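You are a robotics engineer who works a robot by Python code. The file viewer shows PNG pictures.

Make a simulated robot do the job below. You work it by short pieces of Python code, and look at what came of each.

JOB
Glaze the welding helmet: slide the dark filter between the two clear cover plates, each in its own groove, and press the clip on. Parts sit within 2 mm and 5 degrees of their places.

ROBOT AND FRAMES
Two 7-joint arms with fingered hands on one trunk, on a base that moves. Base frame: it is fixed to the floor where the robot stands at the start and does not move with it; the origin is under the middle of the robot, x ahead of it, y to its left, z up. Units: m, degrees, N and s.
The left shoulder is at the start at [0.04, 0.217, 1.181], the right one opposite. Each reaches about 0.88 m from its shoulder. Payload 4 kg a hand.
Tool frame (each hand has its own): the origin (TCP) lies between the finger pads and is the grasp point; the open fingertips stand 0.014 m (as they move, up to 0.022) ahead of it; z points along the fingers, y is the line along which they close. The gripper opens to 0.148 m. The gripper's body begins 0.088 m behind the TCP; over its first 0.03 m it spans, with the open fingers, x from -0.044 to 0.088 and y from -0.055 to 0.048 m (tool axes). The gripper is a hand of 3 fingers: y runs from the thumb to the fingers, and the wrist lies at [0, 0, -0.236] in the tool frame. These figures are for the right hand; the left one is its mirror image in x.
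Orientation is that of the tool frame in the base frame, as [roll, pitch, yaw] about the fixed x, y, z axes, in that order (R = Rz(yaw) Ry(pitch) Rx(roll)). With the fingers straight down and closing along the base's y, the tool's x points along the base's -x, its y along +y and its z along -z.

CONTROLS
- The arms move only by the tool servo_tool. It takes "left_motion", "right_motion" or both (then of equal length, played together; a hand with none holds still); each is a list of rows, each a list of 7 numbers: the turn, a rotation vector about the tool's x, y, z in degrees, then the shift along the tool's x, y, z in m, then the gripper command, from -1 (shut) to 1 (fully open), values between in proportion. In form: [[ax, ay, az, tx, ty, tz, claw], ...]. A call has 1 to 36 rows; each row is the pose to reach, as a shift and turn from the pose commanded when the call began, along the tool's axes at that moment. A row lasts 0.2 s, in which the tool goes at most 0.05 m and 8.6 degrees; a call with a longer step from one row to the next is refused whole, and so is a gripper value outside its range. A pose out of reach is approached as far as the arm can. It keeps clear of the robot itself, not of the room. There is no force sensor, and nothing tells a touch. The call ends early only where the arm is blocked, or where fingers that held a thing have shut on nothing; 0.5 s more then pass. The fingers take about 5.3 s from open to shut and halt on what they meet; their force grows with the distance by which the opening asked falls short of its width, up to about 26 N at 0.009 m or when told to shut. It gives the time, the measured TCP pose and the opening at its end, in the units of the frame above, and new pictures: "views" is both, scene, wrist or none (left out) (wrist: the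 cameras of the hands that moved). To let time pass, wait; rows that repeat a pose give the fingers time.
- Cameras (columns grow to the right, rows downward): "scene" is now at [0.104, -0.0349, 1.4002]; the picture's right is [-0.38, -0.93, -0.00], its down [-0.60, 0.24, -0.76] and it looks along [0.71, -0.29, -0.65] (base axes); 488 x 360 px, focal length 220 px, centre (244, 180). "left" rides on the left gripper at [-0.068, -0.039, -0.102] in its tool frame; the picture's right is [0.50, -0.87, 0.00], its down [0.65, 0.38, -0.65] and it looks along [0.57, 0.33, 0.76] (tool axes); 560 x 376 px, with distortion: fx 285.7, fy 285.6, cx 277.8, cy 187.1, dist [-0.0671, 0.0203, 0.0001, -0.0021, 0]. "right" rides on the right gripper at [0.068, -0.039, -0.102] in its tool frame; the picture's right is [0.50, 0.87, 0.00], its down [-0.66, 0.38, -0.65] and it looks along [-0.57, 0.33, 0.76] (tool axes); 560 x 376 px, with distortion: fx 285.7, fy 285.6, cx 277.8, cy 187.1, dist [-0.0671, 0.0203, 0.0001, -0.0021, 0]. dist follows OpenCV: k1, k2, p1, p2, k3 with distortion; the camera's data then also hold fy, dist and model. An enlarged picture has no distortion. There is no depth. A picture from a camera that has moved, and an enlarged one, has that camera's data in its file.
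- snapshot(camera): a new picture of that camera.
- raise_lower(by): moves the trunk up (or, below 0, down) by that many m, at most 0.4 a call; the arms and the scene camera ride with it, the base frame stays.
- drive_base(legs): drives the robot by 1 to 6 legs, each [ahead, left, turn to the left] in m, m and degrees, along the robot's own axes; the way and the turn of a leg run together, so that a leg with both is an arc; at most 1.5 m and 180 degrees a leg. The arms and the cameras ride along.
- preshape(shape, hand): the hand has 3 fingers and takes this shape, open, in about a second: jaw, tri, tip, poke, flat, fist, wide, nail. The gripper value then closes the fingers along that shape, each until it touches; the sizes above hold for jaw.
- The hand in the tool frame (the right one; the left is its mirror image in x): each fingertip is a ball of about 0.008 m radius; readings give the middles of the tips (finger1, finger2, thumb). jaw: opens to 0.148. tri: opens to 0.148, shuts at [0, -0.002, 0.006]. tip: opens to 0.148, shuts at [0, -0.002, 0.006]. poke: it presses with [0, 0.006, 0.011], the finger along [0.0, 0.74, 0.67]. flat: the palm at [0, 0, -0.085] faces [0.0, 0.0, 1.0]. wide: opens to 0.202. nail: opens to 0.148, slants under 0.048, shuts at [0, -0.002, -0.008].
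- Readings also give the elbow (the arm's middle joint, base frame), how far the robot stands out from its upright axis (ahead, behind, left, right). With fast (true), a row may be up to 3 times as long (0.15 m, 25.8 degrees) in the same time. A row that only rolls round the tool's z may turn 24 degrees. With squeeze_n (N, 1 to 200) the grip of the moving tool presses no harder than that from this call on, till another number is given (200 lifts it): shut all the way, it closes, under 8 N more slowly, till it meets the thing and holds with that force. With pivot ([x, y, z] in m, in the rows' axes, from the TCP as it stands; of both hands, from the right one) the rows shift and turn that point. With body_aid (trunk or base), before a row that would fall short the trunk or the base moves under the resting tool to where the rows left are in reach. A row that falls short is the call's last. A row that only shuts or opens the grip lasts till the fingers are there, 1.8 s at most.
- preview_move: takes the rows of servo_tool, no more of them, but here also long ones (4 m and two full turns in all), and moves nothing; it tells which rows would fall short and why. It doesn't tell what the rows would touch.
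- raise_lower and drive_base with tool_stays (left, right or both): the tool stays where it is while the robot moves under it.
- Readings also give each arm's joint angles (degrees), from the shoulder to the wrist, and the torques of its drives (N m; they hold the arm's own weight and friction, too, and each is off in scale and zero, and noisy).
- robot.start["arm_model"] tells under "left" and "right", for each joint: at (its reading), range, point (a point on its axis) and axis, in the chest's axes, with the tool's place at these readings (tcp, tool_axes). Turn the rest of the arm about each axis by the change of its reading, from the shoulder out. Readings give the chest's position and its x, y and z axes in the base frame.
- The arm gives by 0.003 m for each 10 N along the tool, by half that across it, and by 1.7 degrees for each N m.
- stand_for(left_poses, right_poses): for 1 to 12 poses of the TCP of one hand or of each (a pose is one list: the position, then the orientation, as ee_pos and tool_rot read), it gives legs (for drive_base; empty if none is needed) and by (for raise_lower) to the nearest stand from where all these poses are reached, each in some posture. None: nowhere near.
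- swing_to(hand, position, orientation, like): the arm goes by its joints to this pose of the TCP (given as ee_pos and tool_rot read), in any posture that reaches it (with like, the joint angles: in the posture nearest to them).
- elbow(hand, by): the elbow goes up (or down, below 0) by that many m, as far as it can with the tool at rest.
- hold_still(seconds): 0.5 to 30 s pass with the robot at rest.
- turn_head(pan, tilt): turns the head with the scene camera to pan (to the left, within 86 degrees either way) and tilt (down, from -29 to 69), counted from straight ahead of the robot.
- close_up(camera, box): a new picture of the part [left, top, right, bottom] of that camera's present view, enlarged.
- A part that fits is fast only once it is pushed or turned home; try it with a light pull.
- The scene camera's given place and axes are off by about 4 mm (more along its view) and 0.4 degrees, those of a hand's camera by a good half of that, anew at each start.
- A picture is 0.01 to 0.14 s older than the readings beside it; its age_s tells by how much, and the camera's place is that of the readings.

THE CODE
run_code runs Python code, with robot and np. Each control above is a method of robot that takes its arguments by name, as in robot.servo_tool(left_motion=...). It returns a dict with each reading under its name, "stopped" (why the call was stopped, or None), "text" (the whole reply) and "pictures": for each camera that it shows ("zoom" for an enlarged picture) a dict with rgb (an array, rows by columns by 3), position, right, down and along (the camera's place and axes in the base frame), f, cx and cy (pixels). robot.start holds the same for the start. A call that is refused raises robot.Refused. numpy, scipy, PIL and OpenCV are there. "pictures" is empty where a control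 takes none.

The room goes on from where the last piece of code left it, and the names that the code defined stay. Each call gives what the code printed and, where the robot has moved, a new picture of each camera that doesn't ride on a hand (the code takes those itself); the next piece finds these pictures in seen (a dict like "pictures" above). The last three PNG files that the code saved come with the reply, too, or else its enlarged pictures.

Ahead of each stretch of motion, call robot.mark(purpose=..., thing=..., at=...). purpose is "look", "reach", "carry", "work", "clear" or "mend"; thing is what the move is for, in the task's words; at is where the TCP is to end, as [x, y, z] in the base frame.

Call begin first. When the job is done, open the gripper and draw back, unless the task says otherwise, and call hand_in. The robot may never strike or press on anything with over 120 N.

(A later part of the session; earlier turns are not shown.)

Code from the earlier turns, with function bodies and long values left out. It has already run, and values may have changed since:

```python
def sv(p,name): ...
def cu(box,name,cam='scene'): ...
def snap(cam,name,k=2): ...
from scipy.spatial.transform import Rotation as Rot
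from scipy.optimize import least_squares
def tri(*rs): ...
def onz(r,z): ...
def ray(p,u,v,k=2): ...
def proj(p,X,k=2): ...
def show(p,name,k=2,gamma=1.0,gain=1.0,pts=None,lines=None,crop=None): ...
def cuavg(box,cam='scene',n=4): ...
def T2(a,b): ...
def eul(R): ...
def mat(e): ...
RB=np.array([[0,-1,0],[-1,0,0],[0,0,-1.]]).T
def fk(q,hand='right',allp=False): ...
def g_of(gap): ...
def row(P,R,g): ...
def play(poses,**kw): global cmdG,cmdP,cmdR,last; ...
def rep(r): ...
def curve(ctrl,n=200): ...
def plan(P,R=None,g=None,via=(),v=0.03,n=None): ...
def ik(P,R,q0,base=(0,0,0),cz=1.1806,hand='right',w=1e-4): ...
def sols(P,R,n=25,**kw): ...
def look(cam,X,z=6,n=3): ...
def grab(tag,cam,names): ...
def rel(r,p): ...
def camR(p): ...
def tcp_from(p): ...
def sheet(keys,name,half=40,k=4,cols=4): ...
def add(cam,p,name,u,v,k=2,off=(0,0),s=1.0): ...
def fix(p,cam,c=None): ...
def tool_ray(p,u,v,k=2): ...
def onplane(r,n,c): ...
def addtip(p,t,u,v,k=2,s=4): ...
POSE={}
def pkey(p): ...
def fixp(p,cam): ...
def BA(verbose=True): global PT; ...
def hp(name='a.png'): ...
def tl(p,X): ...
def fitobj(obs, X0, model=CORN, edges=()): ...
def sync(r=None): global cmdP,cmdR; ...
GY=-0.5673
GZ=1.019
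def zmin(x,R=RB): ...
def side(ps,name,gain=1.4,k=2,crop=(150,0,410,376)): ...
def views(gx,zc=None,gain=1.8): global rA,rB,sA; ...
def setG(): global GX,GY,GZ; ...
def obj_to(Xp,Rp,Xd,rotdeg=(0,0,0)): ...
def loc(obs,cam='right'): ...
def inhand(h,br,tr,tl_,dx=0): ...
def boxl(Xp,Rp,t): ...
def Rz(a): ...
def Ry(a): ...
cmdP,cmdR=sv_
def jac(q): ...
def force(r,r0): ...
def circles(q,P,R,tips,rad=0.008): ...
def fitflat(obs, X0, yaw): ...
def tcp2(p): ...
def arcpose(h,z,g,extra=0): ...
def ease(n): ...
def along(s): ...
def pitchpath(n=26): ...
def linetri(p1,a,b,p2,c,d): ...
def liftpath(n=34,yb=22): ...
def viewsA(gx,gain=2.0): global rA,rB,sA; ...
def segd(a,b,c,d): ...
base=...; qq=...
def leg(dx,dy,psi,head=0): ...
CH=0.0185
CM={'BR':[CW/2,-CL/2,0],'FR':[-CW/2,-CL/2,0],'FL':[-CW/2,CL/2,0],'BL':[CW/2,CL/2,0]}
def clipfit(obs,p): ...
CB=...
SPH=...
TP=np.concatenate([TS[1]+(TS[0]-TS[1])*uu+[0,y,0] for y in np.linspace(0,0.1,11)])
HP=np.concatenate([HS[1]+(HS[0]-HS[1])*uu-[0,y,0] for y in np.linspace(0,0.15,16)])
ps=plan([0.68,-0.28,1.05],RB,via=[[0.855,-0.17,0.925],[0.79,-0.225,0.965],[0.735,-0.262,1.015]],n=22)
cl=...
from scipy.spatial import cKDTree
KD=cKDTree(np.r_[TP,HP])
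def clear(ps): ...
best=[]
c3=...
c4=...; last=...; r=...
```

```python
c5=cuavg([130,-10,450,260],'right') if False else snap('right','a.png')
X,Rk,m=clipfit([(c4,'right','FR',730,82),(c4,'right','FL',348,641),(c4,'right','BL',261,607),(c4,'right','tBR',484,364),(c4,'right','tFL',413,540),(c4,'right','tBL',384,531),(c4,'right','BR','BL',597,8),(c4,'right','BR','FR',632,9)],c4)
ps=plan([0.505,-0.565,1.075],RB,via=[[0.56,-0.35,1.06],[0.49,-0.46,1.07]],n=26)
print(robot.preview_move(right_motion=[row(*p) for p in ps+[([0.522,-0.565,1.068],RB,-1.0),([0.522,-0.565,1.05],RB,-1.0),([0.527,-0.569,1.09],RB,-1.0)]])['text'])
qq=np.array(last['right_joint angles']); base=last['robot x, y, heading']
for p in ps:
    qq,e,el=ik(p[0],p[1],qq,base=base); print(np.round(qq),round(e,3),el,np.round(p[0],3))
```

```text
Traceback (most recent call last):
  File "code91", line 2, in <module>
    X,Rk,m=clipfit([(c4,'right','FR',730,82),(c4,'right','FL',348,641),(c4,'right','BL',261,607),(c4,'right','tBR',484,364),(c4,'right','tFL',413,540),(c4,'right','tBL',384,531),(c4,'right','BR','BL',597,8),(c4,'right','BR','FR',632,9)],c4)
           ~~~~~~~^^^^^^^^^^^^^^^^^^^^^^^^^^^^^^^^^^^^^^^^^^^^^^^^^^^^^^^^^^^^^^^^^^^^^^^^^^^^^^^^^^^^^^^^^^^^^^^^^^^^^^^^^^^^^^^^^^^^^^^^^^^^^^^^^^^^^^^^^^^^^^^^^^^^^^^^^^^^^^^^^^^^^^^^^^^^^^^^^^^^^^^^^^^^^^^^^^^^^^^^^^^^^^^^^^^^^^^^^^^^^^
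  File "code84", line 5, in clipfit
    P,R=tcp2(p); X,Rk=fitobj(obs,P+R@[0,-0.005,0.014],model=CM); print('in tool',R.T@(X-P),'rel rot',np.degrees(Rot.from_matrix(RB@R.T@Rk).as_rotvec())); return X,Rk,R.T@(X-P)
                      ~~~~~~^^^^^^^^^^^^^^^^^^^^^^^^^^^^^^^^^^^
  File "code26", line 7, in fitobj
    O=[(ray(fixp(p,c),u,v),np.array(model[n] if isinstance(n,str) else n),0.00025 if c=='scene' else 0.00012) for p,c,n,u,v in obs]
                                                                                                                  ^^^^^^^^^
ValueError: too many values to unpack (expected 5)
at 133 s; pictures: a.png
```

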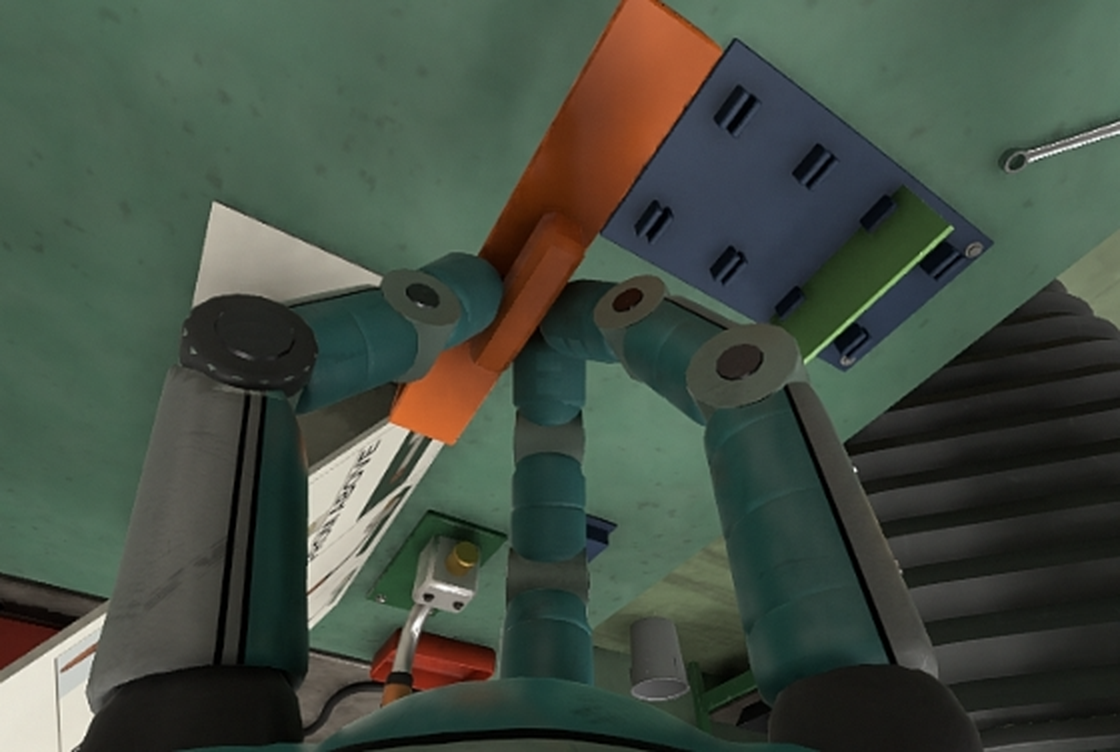

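```python
def clipfit(obs,p):
    P,R=tcp2(p); X,Rk=fitobj([o for o in obs if len(o)==5],P+R@[0,-0.005,0.014],model=CM,edges=[o for o in obs if len(o)==6]); print('in tool',R.T@(X-P),'rel rot',np.degrees(Rot.from_matrix(RB@R.T@Rk).as_rotvec())); return X,Rk,R.T@(X-P)
def cobs(c4): return [(c4,'right','FR',730,82),(c4,'right','FL',348,641),(c4,'right','BL',261,607),(c4,'right','tBR',484,364),(c4,'right','tFL',413,540),(c4,'right','tBL',384,531),(c4,'right','BR','BL',597,8),(c4,'right','BR','FR',632,9)]
X,Rk,m=clipfit(cobs(c4),c4)
sK=look('scene',X,6); show(sK,'a.png',gain=1.3)
ps=plan([0.505,-0.565,1.075],RB,via=[[0.56,-0.35,1.06],[0.49,-0.46,1.07]],n=26)
print(robot.preview_move(right_motion=[row(*p) for p in ps+[([0.522,-0.565,1.068],RB,-1.0),([0.522,-0.565,1.05],RB,-1.0),([0.527,-0.569,1.09],RB,-1.0)]])['text'])
qq=np.array(last['right_joint angles']); base=last['robot x, y, heading']
for p in ps:
    qq,e,el=ik(p[0],p[1],qq,base=base); print(np.round(qq),round(e,3),el,np.round(p[0],3))
```

```text
obj [ 0.6898 -0.2848  1.0366] rot deg [ 0.052   0.403  -0.2356] sd [0.0688 0.0868 0.1613] [0.1327 0.3184 0.0609] res [1.2 1.5 1.3 3.3 3.2 4.1] [-1.9 -0.3]
in tool [ 0.0052 -0.0107  0.0137] rel rot [ 0.0353  0.3199 -0.1655]
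every row is in reach
right fingertips at the last pose, as now bent (base frame): [[0.523, -0.574, 1.084], [0.523, -0.564, 1.084], [0.547, -0.569, 1.085]]
[  34.   94.  -17.  111. -128.  132.   17.] 0.0 [ 0.5302 -0.5134  1.2148] [ 0.679 -0.281  1.05 ]
[  36.   96.  -20.  112. -126.  130.   18.] 0.0 [ 0.5256 -0.5173  1.2212] [ 0.675 -0.283  1.05 ]
[  38.   98.  -23.  113. -123.  127.   20.] 0.0 [ 0.5188 -0.5228  1.2292] [ 0.668 -0.287  1.051]
[  41.  100.  -27.  115. -120.  124.   22.] 0.0 [ 0.51   -0.5295  1.2377] [ 0.66  -0.292  1.052]
[  44.  102.  -31.  117. -117.  121.   23.] 0.0 [ 0.4993 -0.5371  1.246 ] [ 0.65  -0.298  1.053]
[  47.  105.  -35.  119. -115.  119.   25.] 0.0 [ 0.4867 -0.5455  1.2538] [ 0.638 -0.306  1.054]
[  50.  108.  -38.  122. -112.  117.   26.] 0.0 [ 0.4724 -0.5544  1.261 ] [ 0.625 -0.314  1.055]
[  53.  111.  -41.  124. -110.  115.   26.] 0.0 [ 0.4561 -0.5636  1.2673] [ 0.61  -0.324  1.056]
[  56.  114.  -44.  127. -108.  114.   26.] 0.0 [ 0.4378 -0.5729  1.2729] [ 0.596 -0.335  1.057]
[  58.  117.  -47.  129. -107.  113.   25.] 0.0 [ 0.4175 -0.582   1.2776] [ 0.58  -0.347  1.059]
[  61.  121.  -49.  131. -105.  112.   24.] 0.0 [ 0.3951 -0.5906  1.2814] [ 0.565 -0.36   1.06 ]
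[  63.  125.  -51.  133. -104.  111.   22.] 0.0 [ 0.3709 -0.5983  1.2846] [ 0.55  -0.375  1.062]
[  65.  129.  -53.  134. -103.  111.   19.] 0.0 [ 0.3453 -0.6046  1.2872] [ 0.536 -0.39   1.064]
[  66.  133.  -55.  134. -103.  111.   15.] 0.0 [ 0.3192 -0.6089  1.2895] [ 0.523 -0.407  1.065]
[  67.  137.  -57.  134. -102.  110.   11.] 0.0 [ 0.2946 -0.6112  1.2918] [ 0.514 -0.426  1.067]
[  68.  140.  -59.  132. -102.  110.    6.] 0.0 [ 0.2732 -0.6116  1.2942] [ 0.508 -0.445  1.068]
[  68.  143.  -61.  131. -103.  110.    1.] 0.0 [ 0.256  -0.6109  1.2965] [ 0.504 -0.464  1.069]
[  68.  145.  -63.  128. -103.  109.   -3.] 0.0 [ 0.2429 -0.6095  1.2988] [ 0.501 -0.483  1.071]
[  68.  147.  -65.  126. -103.  109.   -7.] 0.0 [ 0.2335 -0.6081  1.3009] [ 0.501 -0.5    1.072]
[  70.  147.  -65.  123. -105.  111.  -11.] 0.0 [ 0.2286 -0.6098  1.2945] [ 0.501 -0.516  1.073]
[  71.  147.  -66.  121. -108.  114.  -15.] 0.0 [ 0.2263 -0.6122  1.2859] [ 0.501 -0.53   1.073]
[  72.  147.  -67.  119. -109.  116.  -19.] 0.0 [ 0.225  -0.6136  1.2805] [ 0.502 -0.542  1.074]
[  73.  147.  -67.  117. -111.  118.  -21.] 0.0 [ 0.2243 -0.6144  1.2774] [ 0.503 -0.552  1.074]
[  73.  147.  -67.  116. -111.  118.  -23.] 0.0 [ 0.224  -0.6147  1.2759] [ 0.504 -0.559  1.075]
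[  73.  147.  -67.  115. -112.  119.  -24.] 0.0 [ 0.224  -0.6149  1.2754] [ 0.505 -0.563  1.075]
[  73.  147.  -68.  114. -112.  119.  -24.] 0.0 [ 0.2239 -0.6149  1.2752] [ 0.505 -0.565  1.075]
at 133 s; pictures: scene, a.png
```

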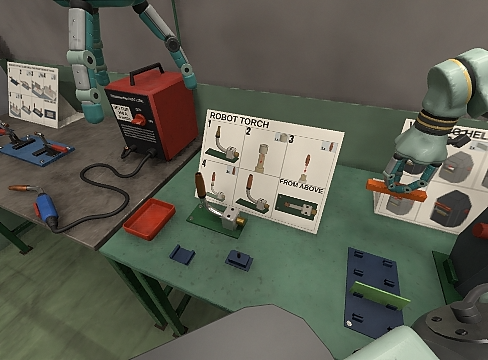

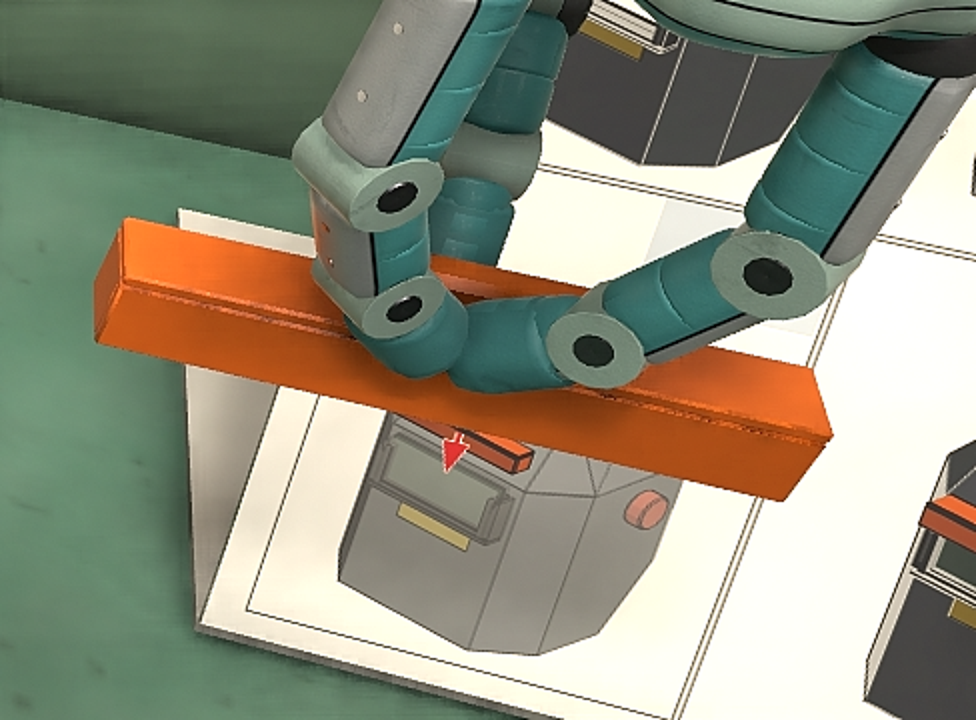

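```python
ps=plan([0.497,-0.555,1.075],RB,via=[[0.56,-0.35,1.06],[0.49,-0.46,1.07]],n=22)
r=play(ps)
c5=cuavg(CB,'right'); show(c5,'c.png',gain=1.5)
qq=np.array(last['right_joint angles']); bx,by_,hd=last['robot x, y, heading']
for u in np.linspace(0,1,6):
    b=(bx+(0.07-bx)*u,by_+(-0.10-by_)*u,hd+(20-hd)*u); qq,e,el=ik(cmdP,cmdR,qq,base=b); print(np.round(b,2),np.round(qq),round(e,3),el)
print(ik([0.521,-0.565,1.05],cmdR,qq,base=b))
```

```text
t 137.7 stopped None pos [0.4947, -0.5541, 1.0763] rot [179.9, 0.0, -90.0] gap 0.0132
  err mm [-2.3  0.9  1.3] tips [[0.0054, 0.0037, 0.0069], [-0.0056, 0.0028, 0.0056], [-0.0007, -0.0201, 0.0054]]
  q [76.8, 147.0, -66.0, 117.6, -115.0, 123.1, -23.5] tau [-12.7, 2.5, 8.89, -1.33, -0.2, 0.08, -0.06] elbow [0.2265, -0.6183, 1.2582] chest [0.0898, -0.1363, 1.1805]
[ 0.09 -0.14 44.6 ] [  76.  147.  -66.  117. -115.  123.  -24.] 0.0 [ 0.2209 -0.6179  1.2613]
[ 0.08 -0.13 39.68] [  75.  140.  -64.  117. -115.  123.  -22.] 0.0 [ 0.223  -0.6271  1.2618]
[ 0.08 -0.12 34.76] [  73.  132.  -61.  116. -115.  123.  -20.] 0.0 [ 0.2252 -0.6345  1.2618]
[ 0.08 -0.11 29.84] [  70.  124.  -58.  114. -116.  124.  -19.] 0.0 [ 0.2273 -0.6401  1.2606]
[ 0.07 -0.11 24.92] [  66.  116.  -52.  112. -118.  125.  -19.] 0.0 [ 0.2296 -0.6437  1.2567]
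[ 0.07 -0.1  20.  ] [  60.  108.  -45.  109. -122.  129.  -20.] 0.0 [ 0.233  -0.6456  1.2471]
(array([  59.665 ,  105.0749,  -48.4145,  104.6125, -122.755 ,  124.1981,  -20.1342]), np.float64(2.8740098480368168e-06), array([ 0.2498, -0.6443,  1.2366]))
at 138 s; pictures: scene, c.png
```

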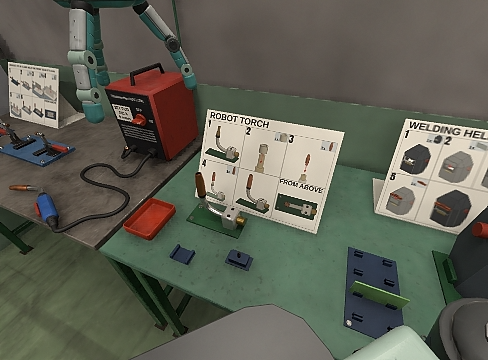

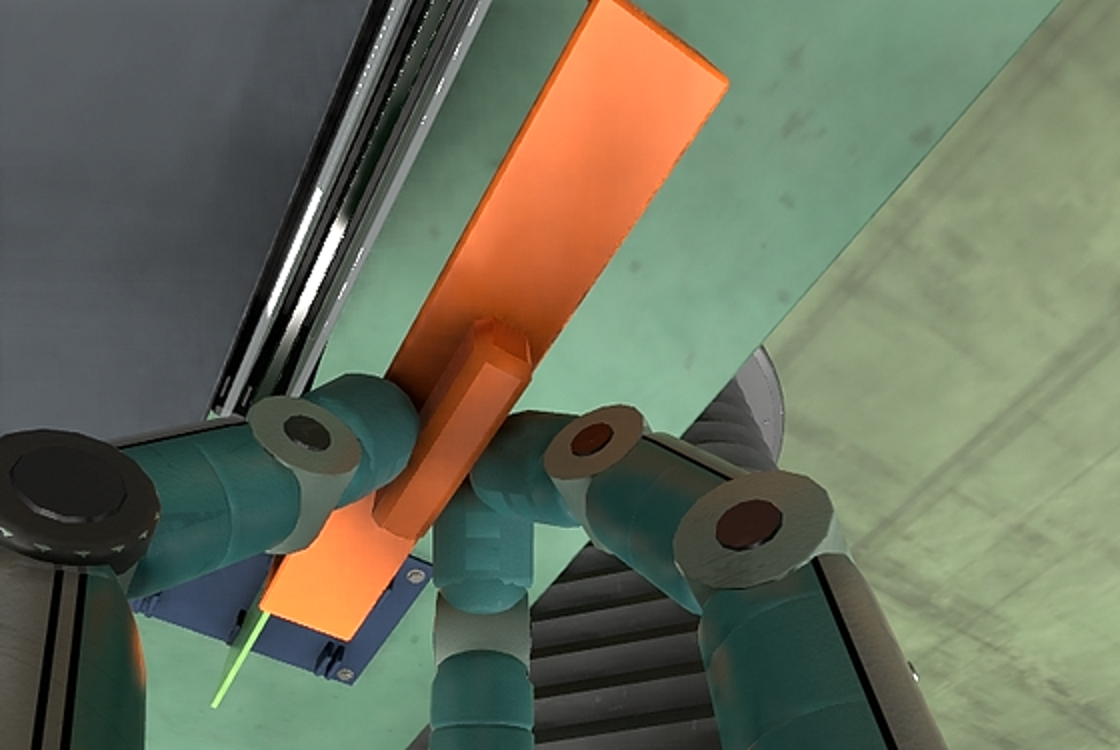

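```python
lg=leg(0.07-bx,-0.105-by_,23-hd,hd); print(lg)
r=robot.drive_base(legs=[lg],tool_stays='right'); last=r; print(r['text'][-330:]); rep(r)
print(proj(r['pictures']['scene'],[[0.52,-0.635,1.02],[0.52,-0.635,1.07],[0.52,-0.5,1.02]],1))
```

```text
[0.001686873571797224, 0.03579244376977501, -21.6]
ght_elbow: [0.2338, -0.6486, 1.2569]
trunk travel left (down, up): [-0.353, 0.153]
robot x, y, heading: [0.0665, -0.104, 23.3]
stands out: [0.548, 0.276, 0.276, 0.689]
chest position: [0.0721, -0.1062, 1.1808]
chest axes: [[0.9192, 0.3938, -0.0026], [-0.3938, 0.9192, 0.0023], [0.0033, -0.0011, 1.0]]
head pan, tilt: [-22.2, 40.1]
t 141.3 stopped None pos [0.4953, -0.5556, 1.0759] rot [-179.8, 0.2, -90.1] gap 0.0132
  err mm [-1.7 -0.6  0.9] tips [[0.0054, 0.0037, 0.0069], [-0.0056, 0.0028, 0.0056], [-0.0007, -0.0201, 0.0054]]
  q [63.4, 113.3, -49.7, 110.6, -118.6, 124.9, -18.1] tau [0.97, 6.83, 9.06, -0.82, -0.08, -0.14, 0.03] elbow [0.2338, -0.6486, 1.2569] chest [0.0721, -0.1062, 1.1808]
[[482.2528 212.5133]
 [498.6978 196.8555]
 [422.2499 211.8004]]
at 141 s; pictures: scene
```

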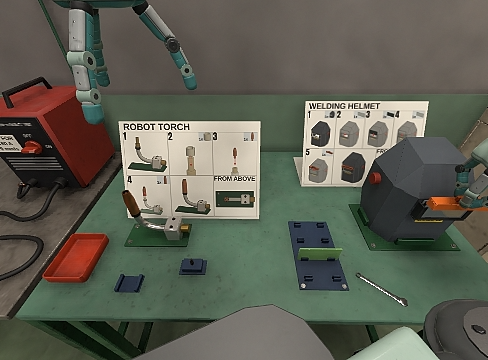

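```python
robot.mark(purpose='look',thing='welding helmet',at=[float(x) for x in cmdP])
r=robot.turn_head(pan=-48,tilt=40)
robot.mark(purpose='carry',thing='clip',at=[0.521,-0.565,1.05])
CX=0.5305
r=play(plan([CX-0.0107+0.001,GY+0.0052-0.0003,1.0525+0.0137],RB,via=[[0.515,-0.564,1.076]],n=6)); R30=hp()
def viewsC(gain=1.7):
    global sA,sB,rA,rB
    sA=look('scene',[0.53,GY,1.03],6); rA=cuavg([240,0,400,107],'right'); rB=cuavg(CB,'right')
    show(sA,'a.png',k=3,gain=gain); show(rA,'b.png',gain=gain); show(rB,'c.png',gain=gain)
viewsC()
```

```text
t 144.3 stopped None pos [0.5198, -0.5658, 1.0663] rot [-179.8, 0.2, -90.0] gap 0.0136
  err mm [-1.     -1.1907  0.1   ] tips [[0.0046, 0.0044, 0.0048], [-0.005, 0.0041, 0.0064], [-0.0001, -0.0207, 0.0052]]
  q [61.0, 110.6, -49.6, 105.7, -119.7, 123.3, -19.9] tau [3.08, 8.75, 8.7, -0.75, 0.04, -0.15, 0.03] elbow [0.2505, -0.6434, 1.2492] chest [0.0725, -0.1064, 1.1807]
camTCP [ 0.5189 -0.5659  1.0658] [-179.88    0.28  -90.03] d [-1.9458 -1.2678 -0.4487]
at 144 s; pictures: scene, a.png, b.png, c.png
```

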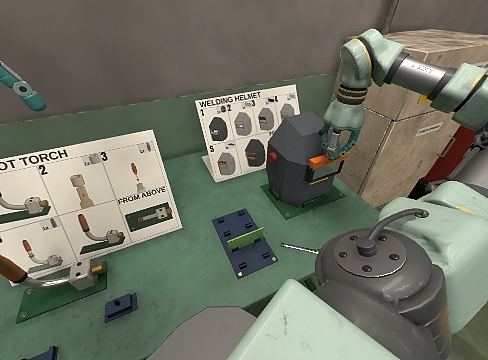

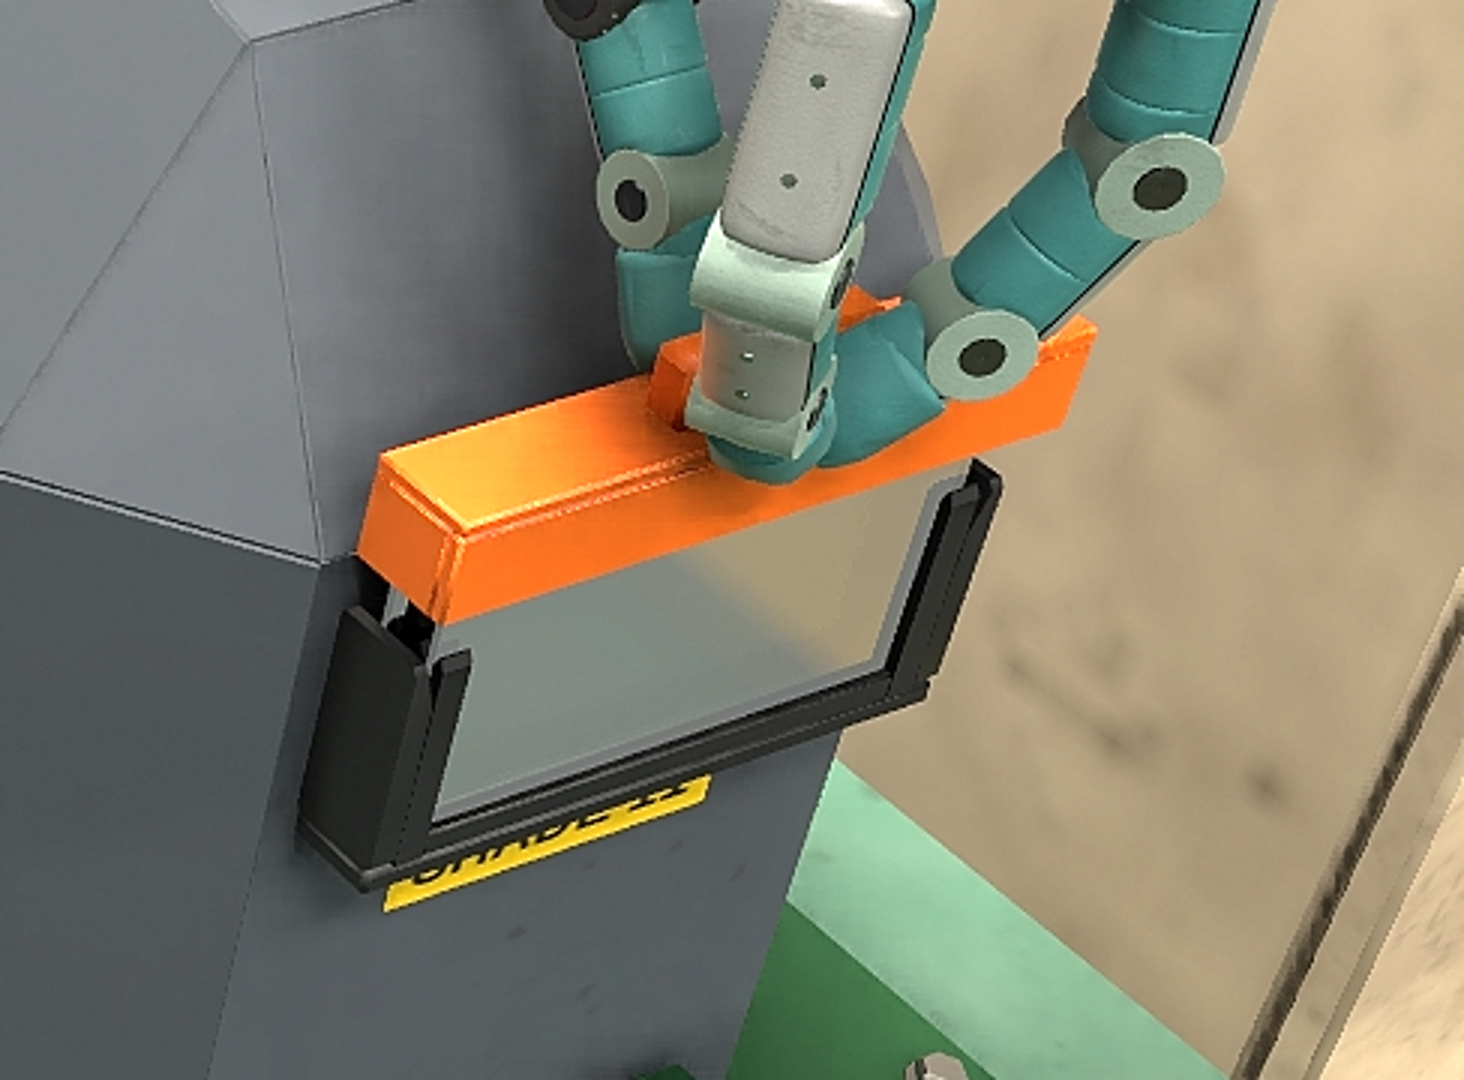

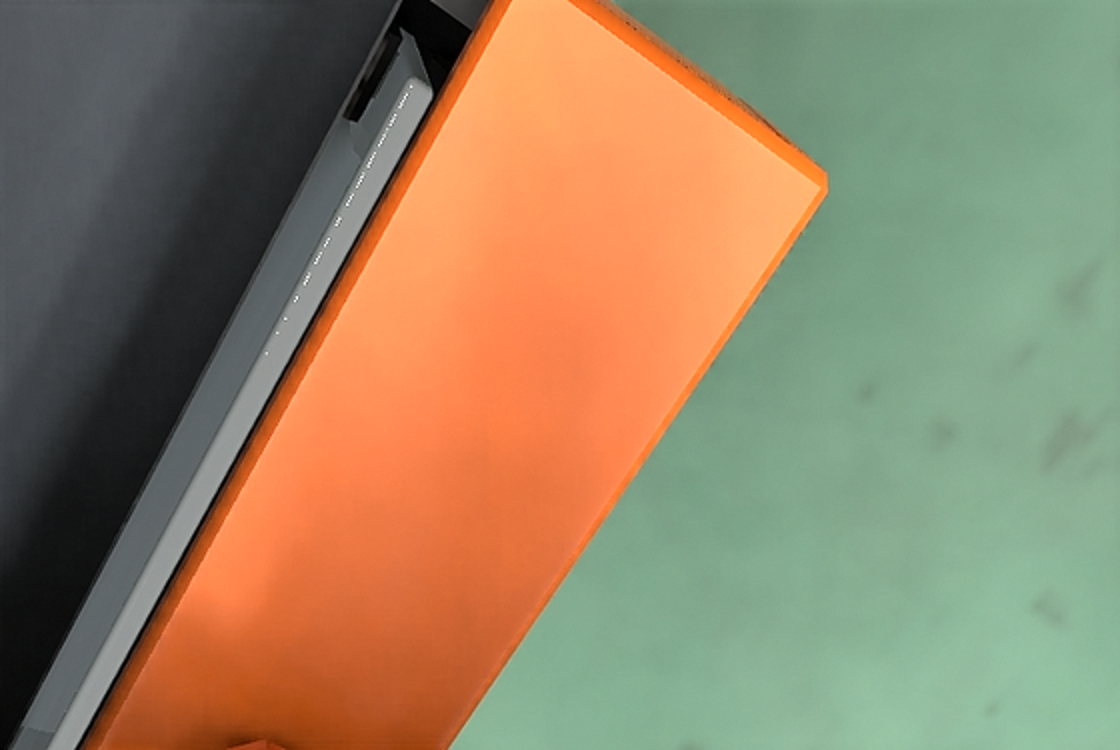

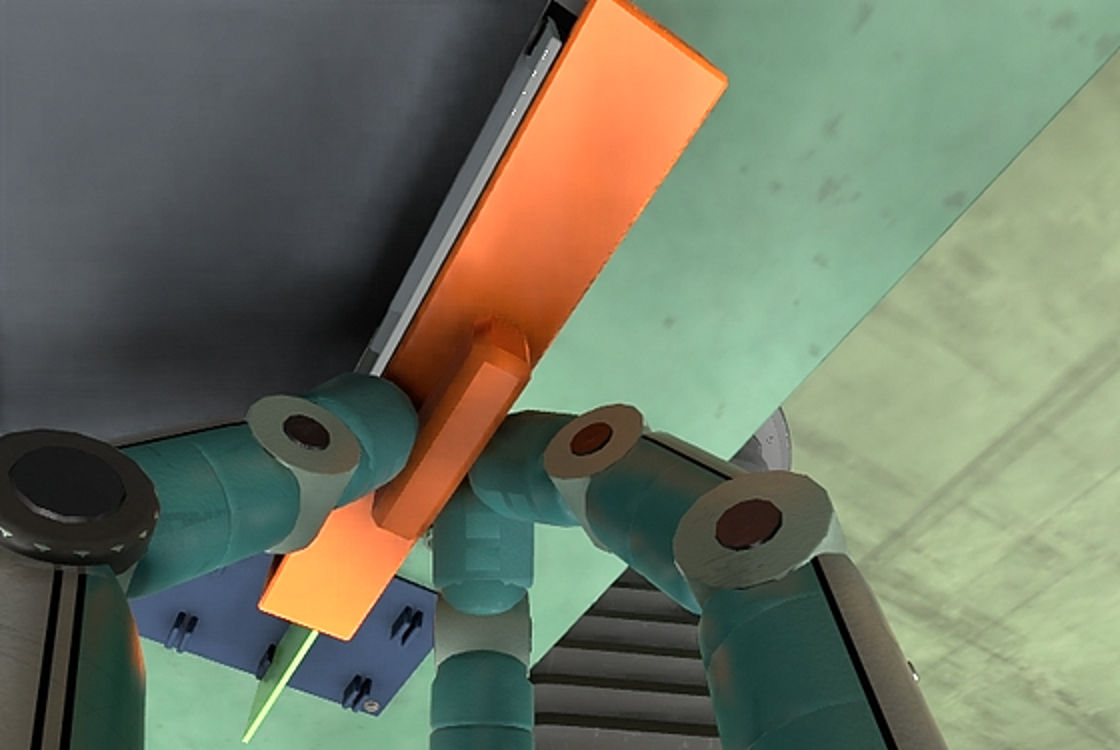

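```python
def k3(u,v): return ((u+.5)*2/3-.5,(v+.5)*2/3-.5)
PT['Rr1-']=PT['Rr2-']+[0.005,0,0]; PT['Rr1+']=PT['Rr1-']+[0,0.0058,0]
def loc(obs,cam='right',S=None):
    key=pkey(obs[0][0]); S=np.array([.8,.8,.8,.06,.06,.06]) if cam=='right' else np.array([1,1,1,.1,.1,.1])
    def f(d):
        POSE[key]=d; out=[d/S]
        for p,n,u,v in obs:
            o,dd=ray(fixp(p,cam),u,v); out.append(np.cross(PT[n]-o,dd)/(0.0001 if np.linalg.norm(PT[n]-o)<0.22 else 0.0003))
        return np.concatenate(out)
    s=least_squares(f,np.zeros(6),x_scale=S,jac='3-point'); POSE[key]=s.x; print('pose corr',s.x,'res',np.round(np.linalg.norm(s.fun[6:].reshape(-1,3),axis=1),1))
loc([(rA,'Rr1-',390,34),(rA,'Rr1+',343,117),(rB,'gTL',245,742),(rB,'boltL',371,707)])
loc([(sA,n,*k3(*uv)) for n,uv in {'brow':(322,564),'crest':(250,42),'wallback_out':(345,612),'r4+':(438,656),'r4-':(467,648),'r4b+':(395,863),'Rr4+':(948,493),'Rr4-':(974,485)}.items()],'scene')
e=0.0005
for k in ('BL','FL','FR','BR'): CM['b'+k]=np.array(CM[k])+[np.sign(CM[k][0])*e,np.sign(CM[k][1])*e,-CH]
so=[(sA,'scene',n,*k3(*uv)) for n,uv in {'BL':(382,454),'FL':(465,531),'FR':(1097,330),'bBL':(357,551),'bFL':(442,626),'bFR':(1062,427)}.items()]
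ho=[(rA,'right','FR',821,189),(rB,'right','FL',348,640),(rB,'right','BL',260,607),(rA,'right','BR','BL',510,3),(rA,'right','BR','FR',573,3),(rA,'right','BR','BL',165,630),(rA,'right','FR','FL',600,514)]
X,Rk,m=clipfit(ho,rA)
X,Rk,m=clipfit(ho+so,rA)
print('rel',(X-[CX,GY,GZ])*1e3)
def cbox(X,Rk): return [[X+Rk@np.array(CM[k]) for k in l] for l in (['BL','FL','FR','BR','BL'],['bBL','bFL','bFR'],['FL','bFL'],['BL','bBL'],['FR','bFR'])]
show(fixp(sA,'scene'),'a.png',k=3,gain=1.7,lines=cbox(X,Rk),pts=[PT[k] for k in ['brow','wallback_out','r4+','Rr4-']])
```

```text
pose corr [ 0.1635  0.4655  0.6823 -0.0117  0.0686 -0.0076] res [1.3 1.4 1.4 1.6]
pose corr [ 0.0733  0.1457 -0.1979  0.0042  0.0211 -0.0463] res [0.6 0.6 1.2 0.9 0.4 1.  0.6 0.6]
obj [ 0.5288 -0.5699  1.0503] rot deg [ 1.3104  0.3808 -0.2528] sd [0.1127 0.0878 0.4364] [0.3927 0.6353 0.1037] res [0.2 0.8 1. ] [ 0.4  0.  -0.7  0.2]
in tool [ 0.0047 -0.0105  0.0153] rel rot [ 1.0281  0.5022 -0.2233]
obj [ 0.5291 -0.5702  1.0516] rot deg [ 0.3035 -0.2029  0.0285] sd [0.0504 0.0661 0.1009] [0.0975 0.379  0.05  ] res [2.3 0.6 2.1 1.9 2.6 1.4 3.5 2.3 0.9] [-1.1  1.1 -1.4  1.5]
in tool [ 0.005  -0.0107  0.014 ] rel rot [ 0.0217 -0.0812  0.0604]
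rel [-1.4283 -0.6532 30.8907]
at 144 s; pictures: a.png
```

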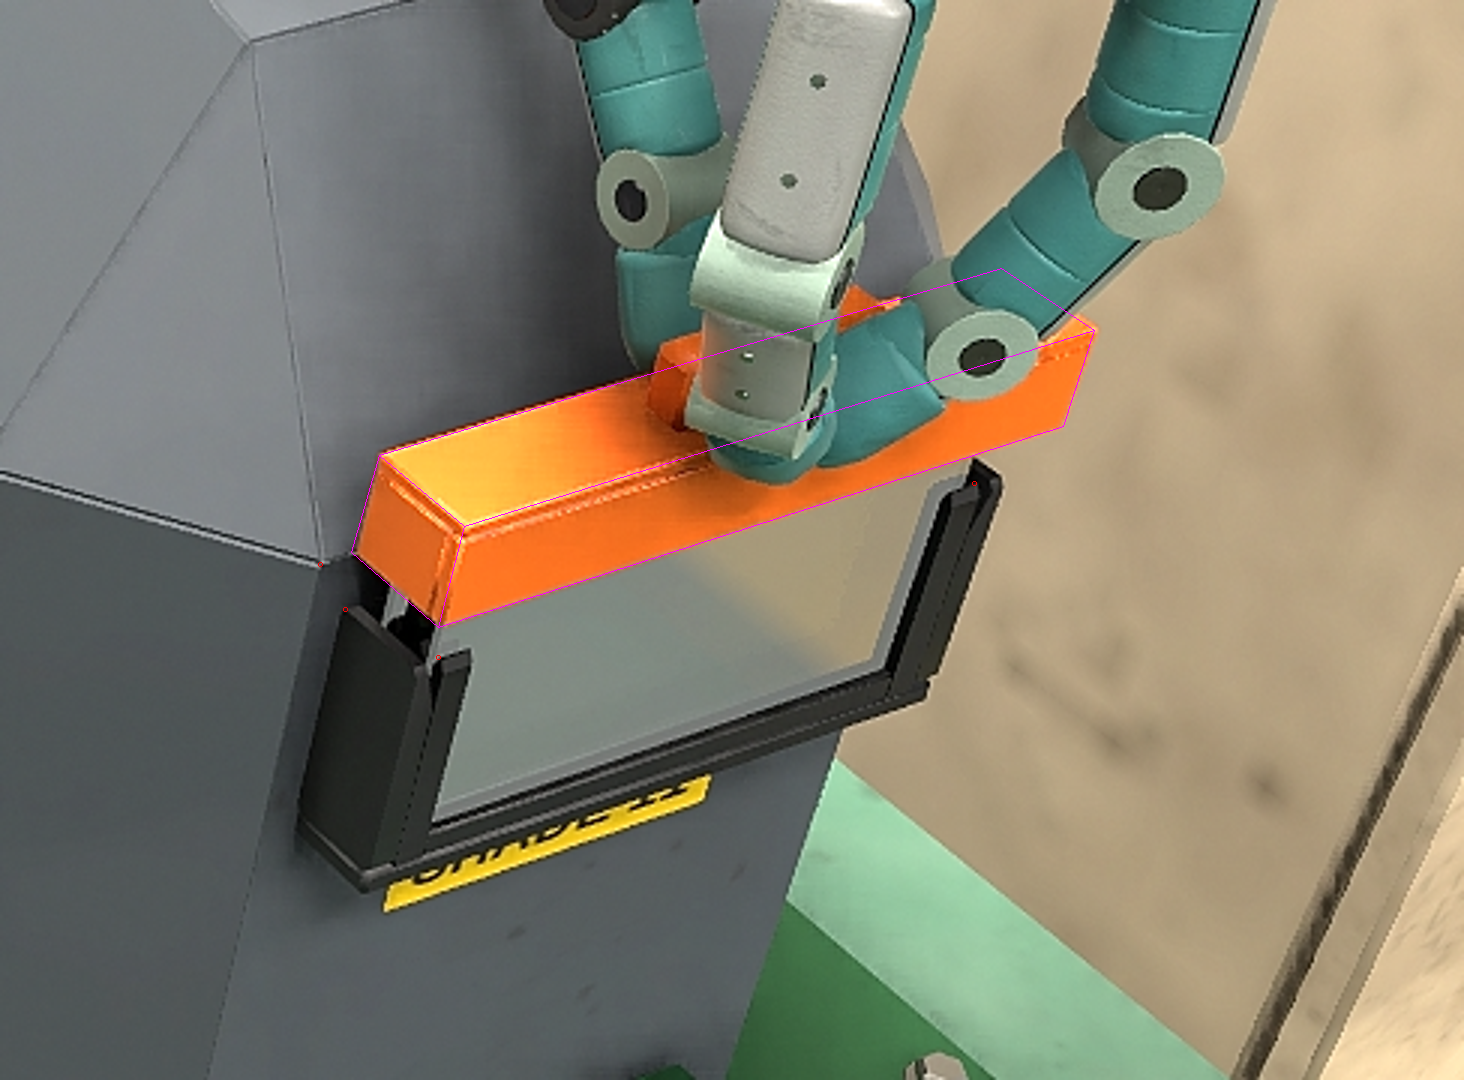

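```python
Pn,Rn=obj_to(X,Rk,[CX,GY,1.0405],(0,0,-0.12)); print(Pn)
rfree=last
r=play(plan(Pn,Rn,via=[[Pn[0],Pn[1],cmdP[2]-0.002]],n=6)); print(force(r,rfree)); viewsC()
```

```text
[ 0.5223 -0.5639  1.0551]
t 145.9 stopped None pos [0.5219, -0.5655, 1.0569] rot [-180.0, -0.3, -89.9] gap 0.0136
  err mm [-0.3947 -1.6426  1.7875] tips [[0.0046, 0.0044, 0.0048], [-0.005, 0.0041, 0.0064], [-0.0001, -0.0207, 0.0052]]
  q [61.5, 110.2, -51.3, 106.2, -119.8, 121.7, -18.5] tau [1.98, 7.6, 8.96, -0.86, -0.11, -0.09, -0.03] elbow [0.2529, -0.6455, 1.2462] chest [0.0725, -0.1063, 1.1807]
(array([-0.1573,  0.2514,  0.6889]), array([-0.9866, -1.0294,  0.4351, -0.0865, -0.0928,  0.1167, -0.06  ]))
at 146 s; pictures: scene, a.png, b.png, c.png
```

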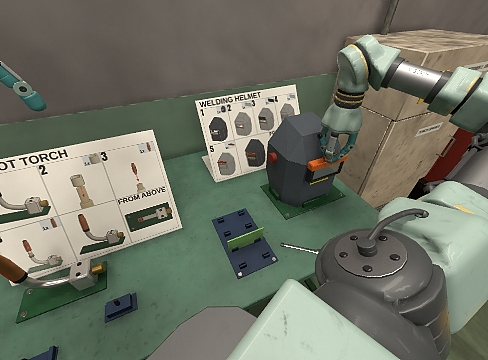

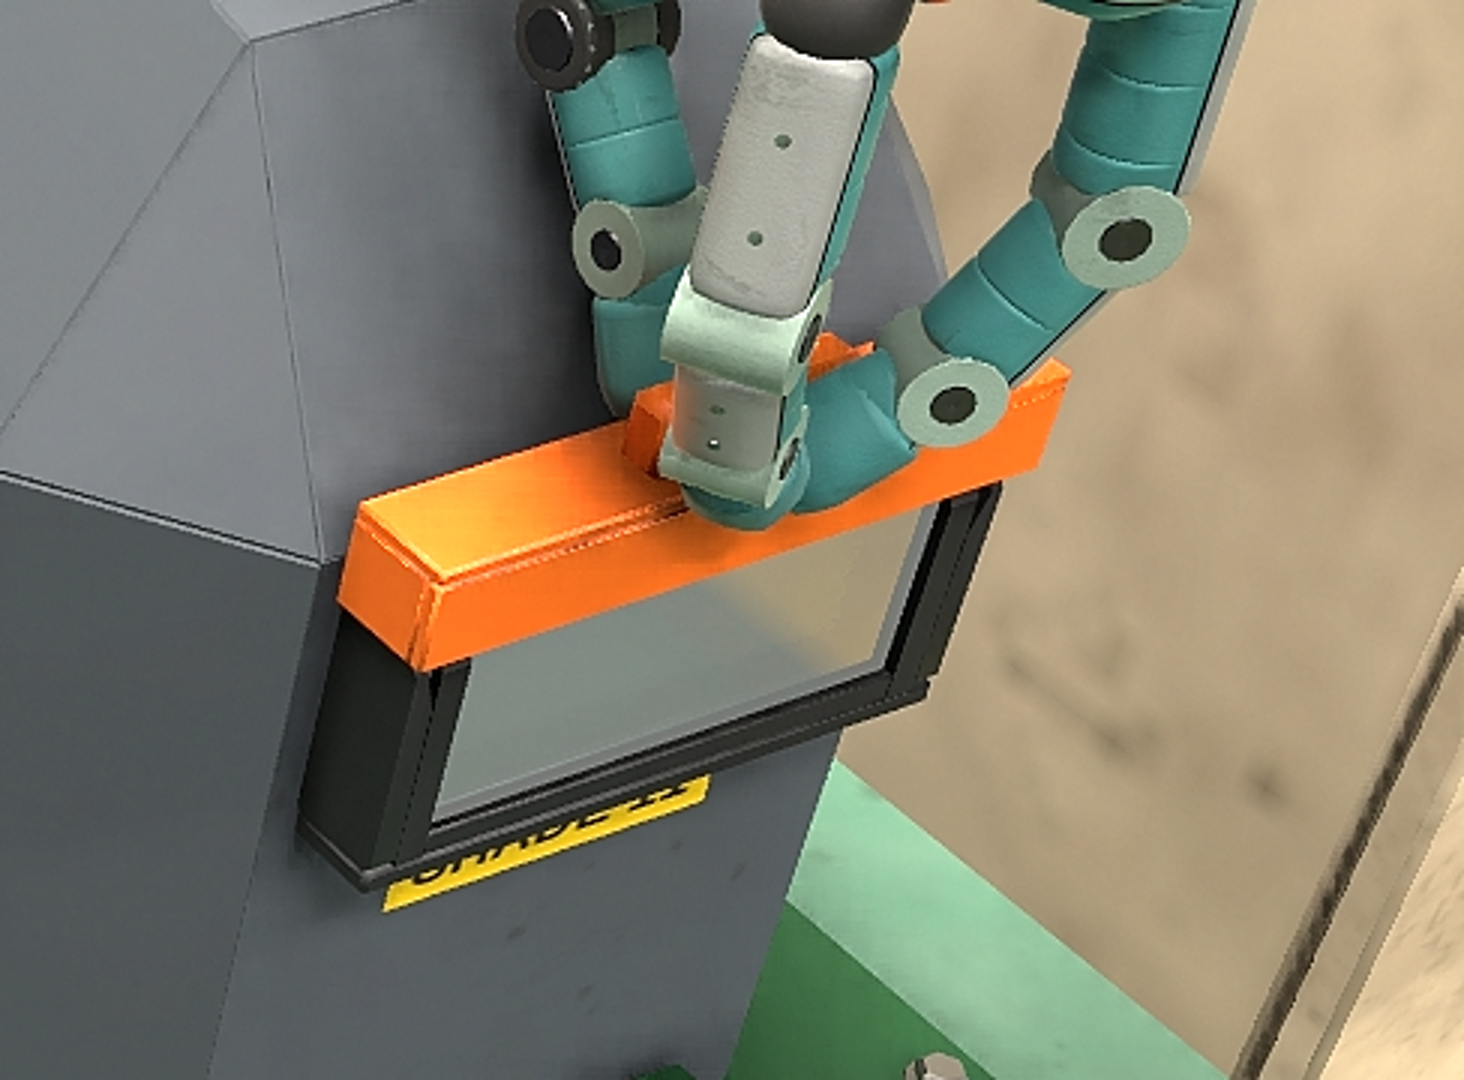

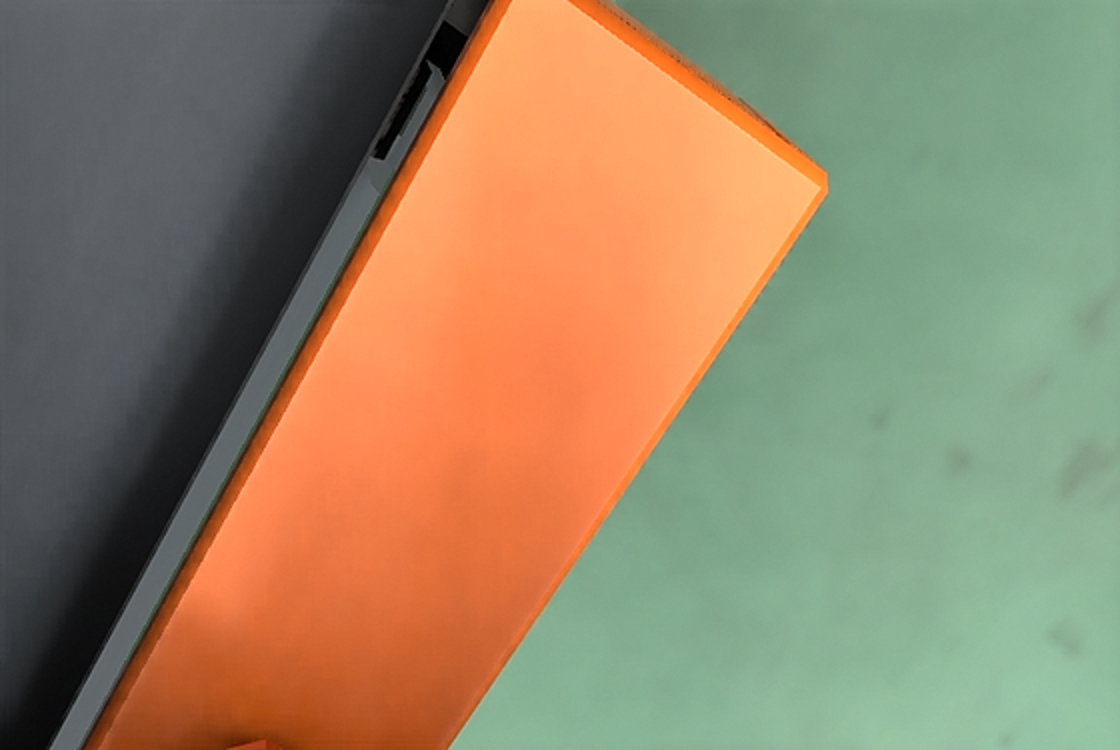

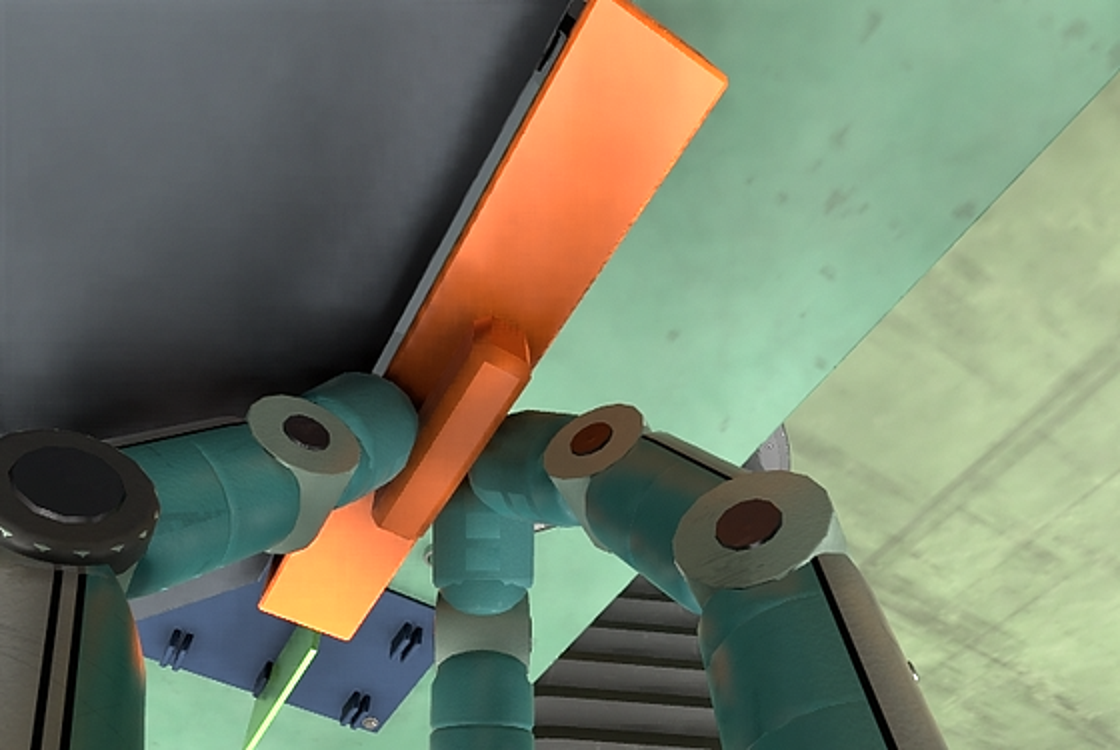

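```python
rD=cuavg([260,0,353,62],'right',n=6); show(rD,'b.png',gain=4)
loc([(rA,'Rr1-',424,59),(rA,'Rr1+',371,155),(rB,'boltL',370,723),(rB,'gTR',316,643)])
loc([(sA,n,*k3(*uv)) for n,uv in {'brow':(322,564),'crest':(250,42),'r4b+':(395,863)}.items()],'scene')
so=[(sA,'scene',n,*k3(*uv)) for n,uv in {'BL':(360,502),'FL':(441,578),'FR':(1071,373),'bBL':(337,600),'bFL':(420,673),'bFR':(1037,467)}.items()]
ho=[(rA,'right','FR',821,189),(rB,'right','FL',348,640),(rB,'right','BL',260,607),(rA,'right','BR','BL',510,3),(rA,'right','BR','FR',573,3),(rA,'right','BR','BL',165,630),(rA,'right','FR','FL',600,514)]
X,Rk,m=clipfit(ho+so,rA)
print('rel',(X-[CX,GY,GZ])*1e3)
print('wall inner edge',[onz(ray(fixp(rA,'right'),*uv),1.0205) for uv in [(444,21),(466,36)]],2*GY-PT['wallback_in'][1])
```

```text
pose corr [-0.6431  1.2112 -1.8149 -0.0456  0.0048 -0.0626] res [2.  2.4 3.2 5.4]
pose corr [ 0.0769  0.0368 -0.0807 -0.0053  0.0106  0.0151] res [0.4 0.2 0.3]
obj [ 0.5305 -0.5692  1.0426] rot deg [0.4093 1.1802 0.0049] sd [0.0504 0.066  0.1014] [0.0986 0.3844 0.0497] res [1.7 2.7 5.  1.9 5.8 2.4 3.7 2.4 1.4] [-0.  -2.2 -0.4  0.7]
in tool [ 0.0043 -0.0105  0.0155] rel rot [ 0.6368  1.1446 -0.0179]
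rel [ 0.0462  0.298  21.8656]
wall inner edge [array([ 0.5404, -0.6267,  1.0205]), array([ 0.5388, -0.6268,  1.0205])] -0.6269335056983288
at 146 s; pictures: b.png
```

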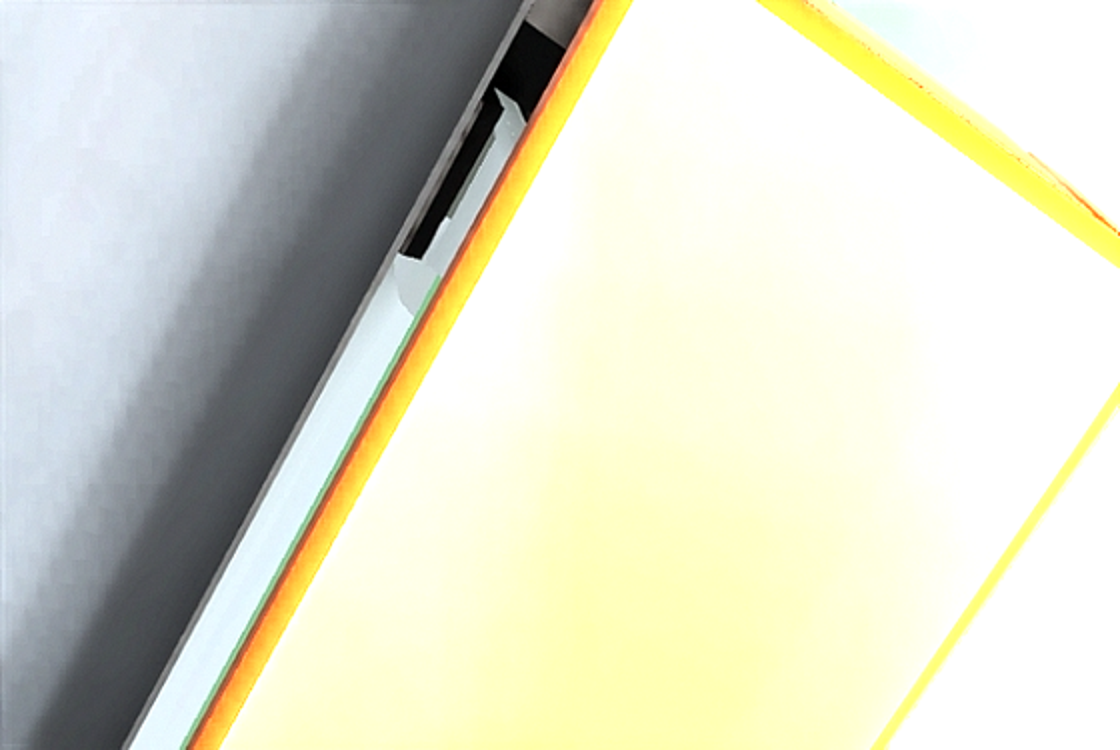

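```python
PT['Rr1f-']=PT['Rr2-']+[0.0044,0,0]; PT['Rr1f+']=PT['Rr1f-']+[0,0.0058,0]
def joint(lm,obs,X0):
    key=pkey(lm[0][0]); S=np.array([1,1,1,.06,.06,.06])
    def f(x):
        POSE[key]=x[6:]; X=x[:3]*1e-3; R=Rot.from_rotvec(np.radians(x[3:6])).as_matrix(); out=[x[6:]/S]
        for p,n,u,v in lm:
            o,d=ray(fixp(p,'right'),u,v); out.append(np.cross(PT[n]-o,d)/(0.00012 if np.linalg.norm(PT[n]-o)<0.22 else 0.0005))
        for ob in obs:
            s=0.00025 if ob[1]=='scene' else 0.00015; o,d=ray(fixp(ob[0],ob[1]),*ob[-2:])
            if len(ob)==5: out.append(np.cross(X+R@np.array(CM[ob[2]])-o,d)/s)
            else:
                a,b=np.array(CM[ob[2]]),np.array(CM[ob[3]]); n=np.cross(R@(b-a),d); out.append([n@(X+R@a-o)/np.linalg.norm(n)/s])
        return np.concatenate(out)
    s=least_squares(f,np.r_[np.array(X0)*1e3,np.zeros(9)],jac='3-point'); f(s.x)
    X=s.x[:3]*1e-3; P,R=tcp2(lm[0][0]); print('rel',(X-[CX,GY,GZ])*1e3,'rot',s.x[3:6],'pose',s.x[6:],'rms',np.sqrt((s.fun**2).mean()),'in tool',R.T@(X-P))
    return X,Rot.from_rotvec(np.radians(s.x[3:6])).as_matrix()
X,Rk=joint([(rD,'Rr1f-',487,94),(rD,'Rr1f+',399,253),(rB,'boltL',370,723),(rB,'gTR',316,643)],ho+so,X)
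```

```text
rel [-0.3556  0.0862 21.6091] rot [-0.015  -0.1565  0.0058] pose [ 0.0866  0.5011 -0.5519 -0.0891 -0.0426 -0.0363] rms 1.0528188328526416 in tool [ 0.0044 -0.0108  0.0143]
at 146 s; pictures: none, as the robot has not moved
```

```python
robot.mark(purpose='work',thing='clip',at=[float(cmdP[0]),float(cmdP[1]),1.046])
rfree=last
r=play(plan(cmdP+[0.0001,0,-0.0065],n=5)); print(force(r,rfree)); viewsC()
```

```text
t 147.1 stopped None pos [0.5209, -0.5647, 1.054] rot [-179.7, -0.3, -90.1] gap 0.0137
  err mm [-1.4947 -0.8426  5.3875] tips [[0.0046, 0.0044, 0.0048], [-0.0056, 0.0041, 0.0043], [-0.0001, -0.0207, 0.0052]]
  q [61.8, 110.1, -52.3, 106.2, -119.5, 120.6, -17.9] tau [0.4, 5.64, 4.85, -0.29, 0.09, -0.16, 0.01] elbow [0.2512, -0.6429, 1.2482] chest [0.0719, -0.1055, 1.1822]
(array([-0.4767, -0.3313, 12.8333]), array([ 0.8411,  0.5847, -0.3755, -0.2008,  0.0956, -0.0706,  0.04  ]))
at 147 s; pictures: scene, a.png, b.png, c.png
```

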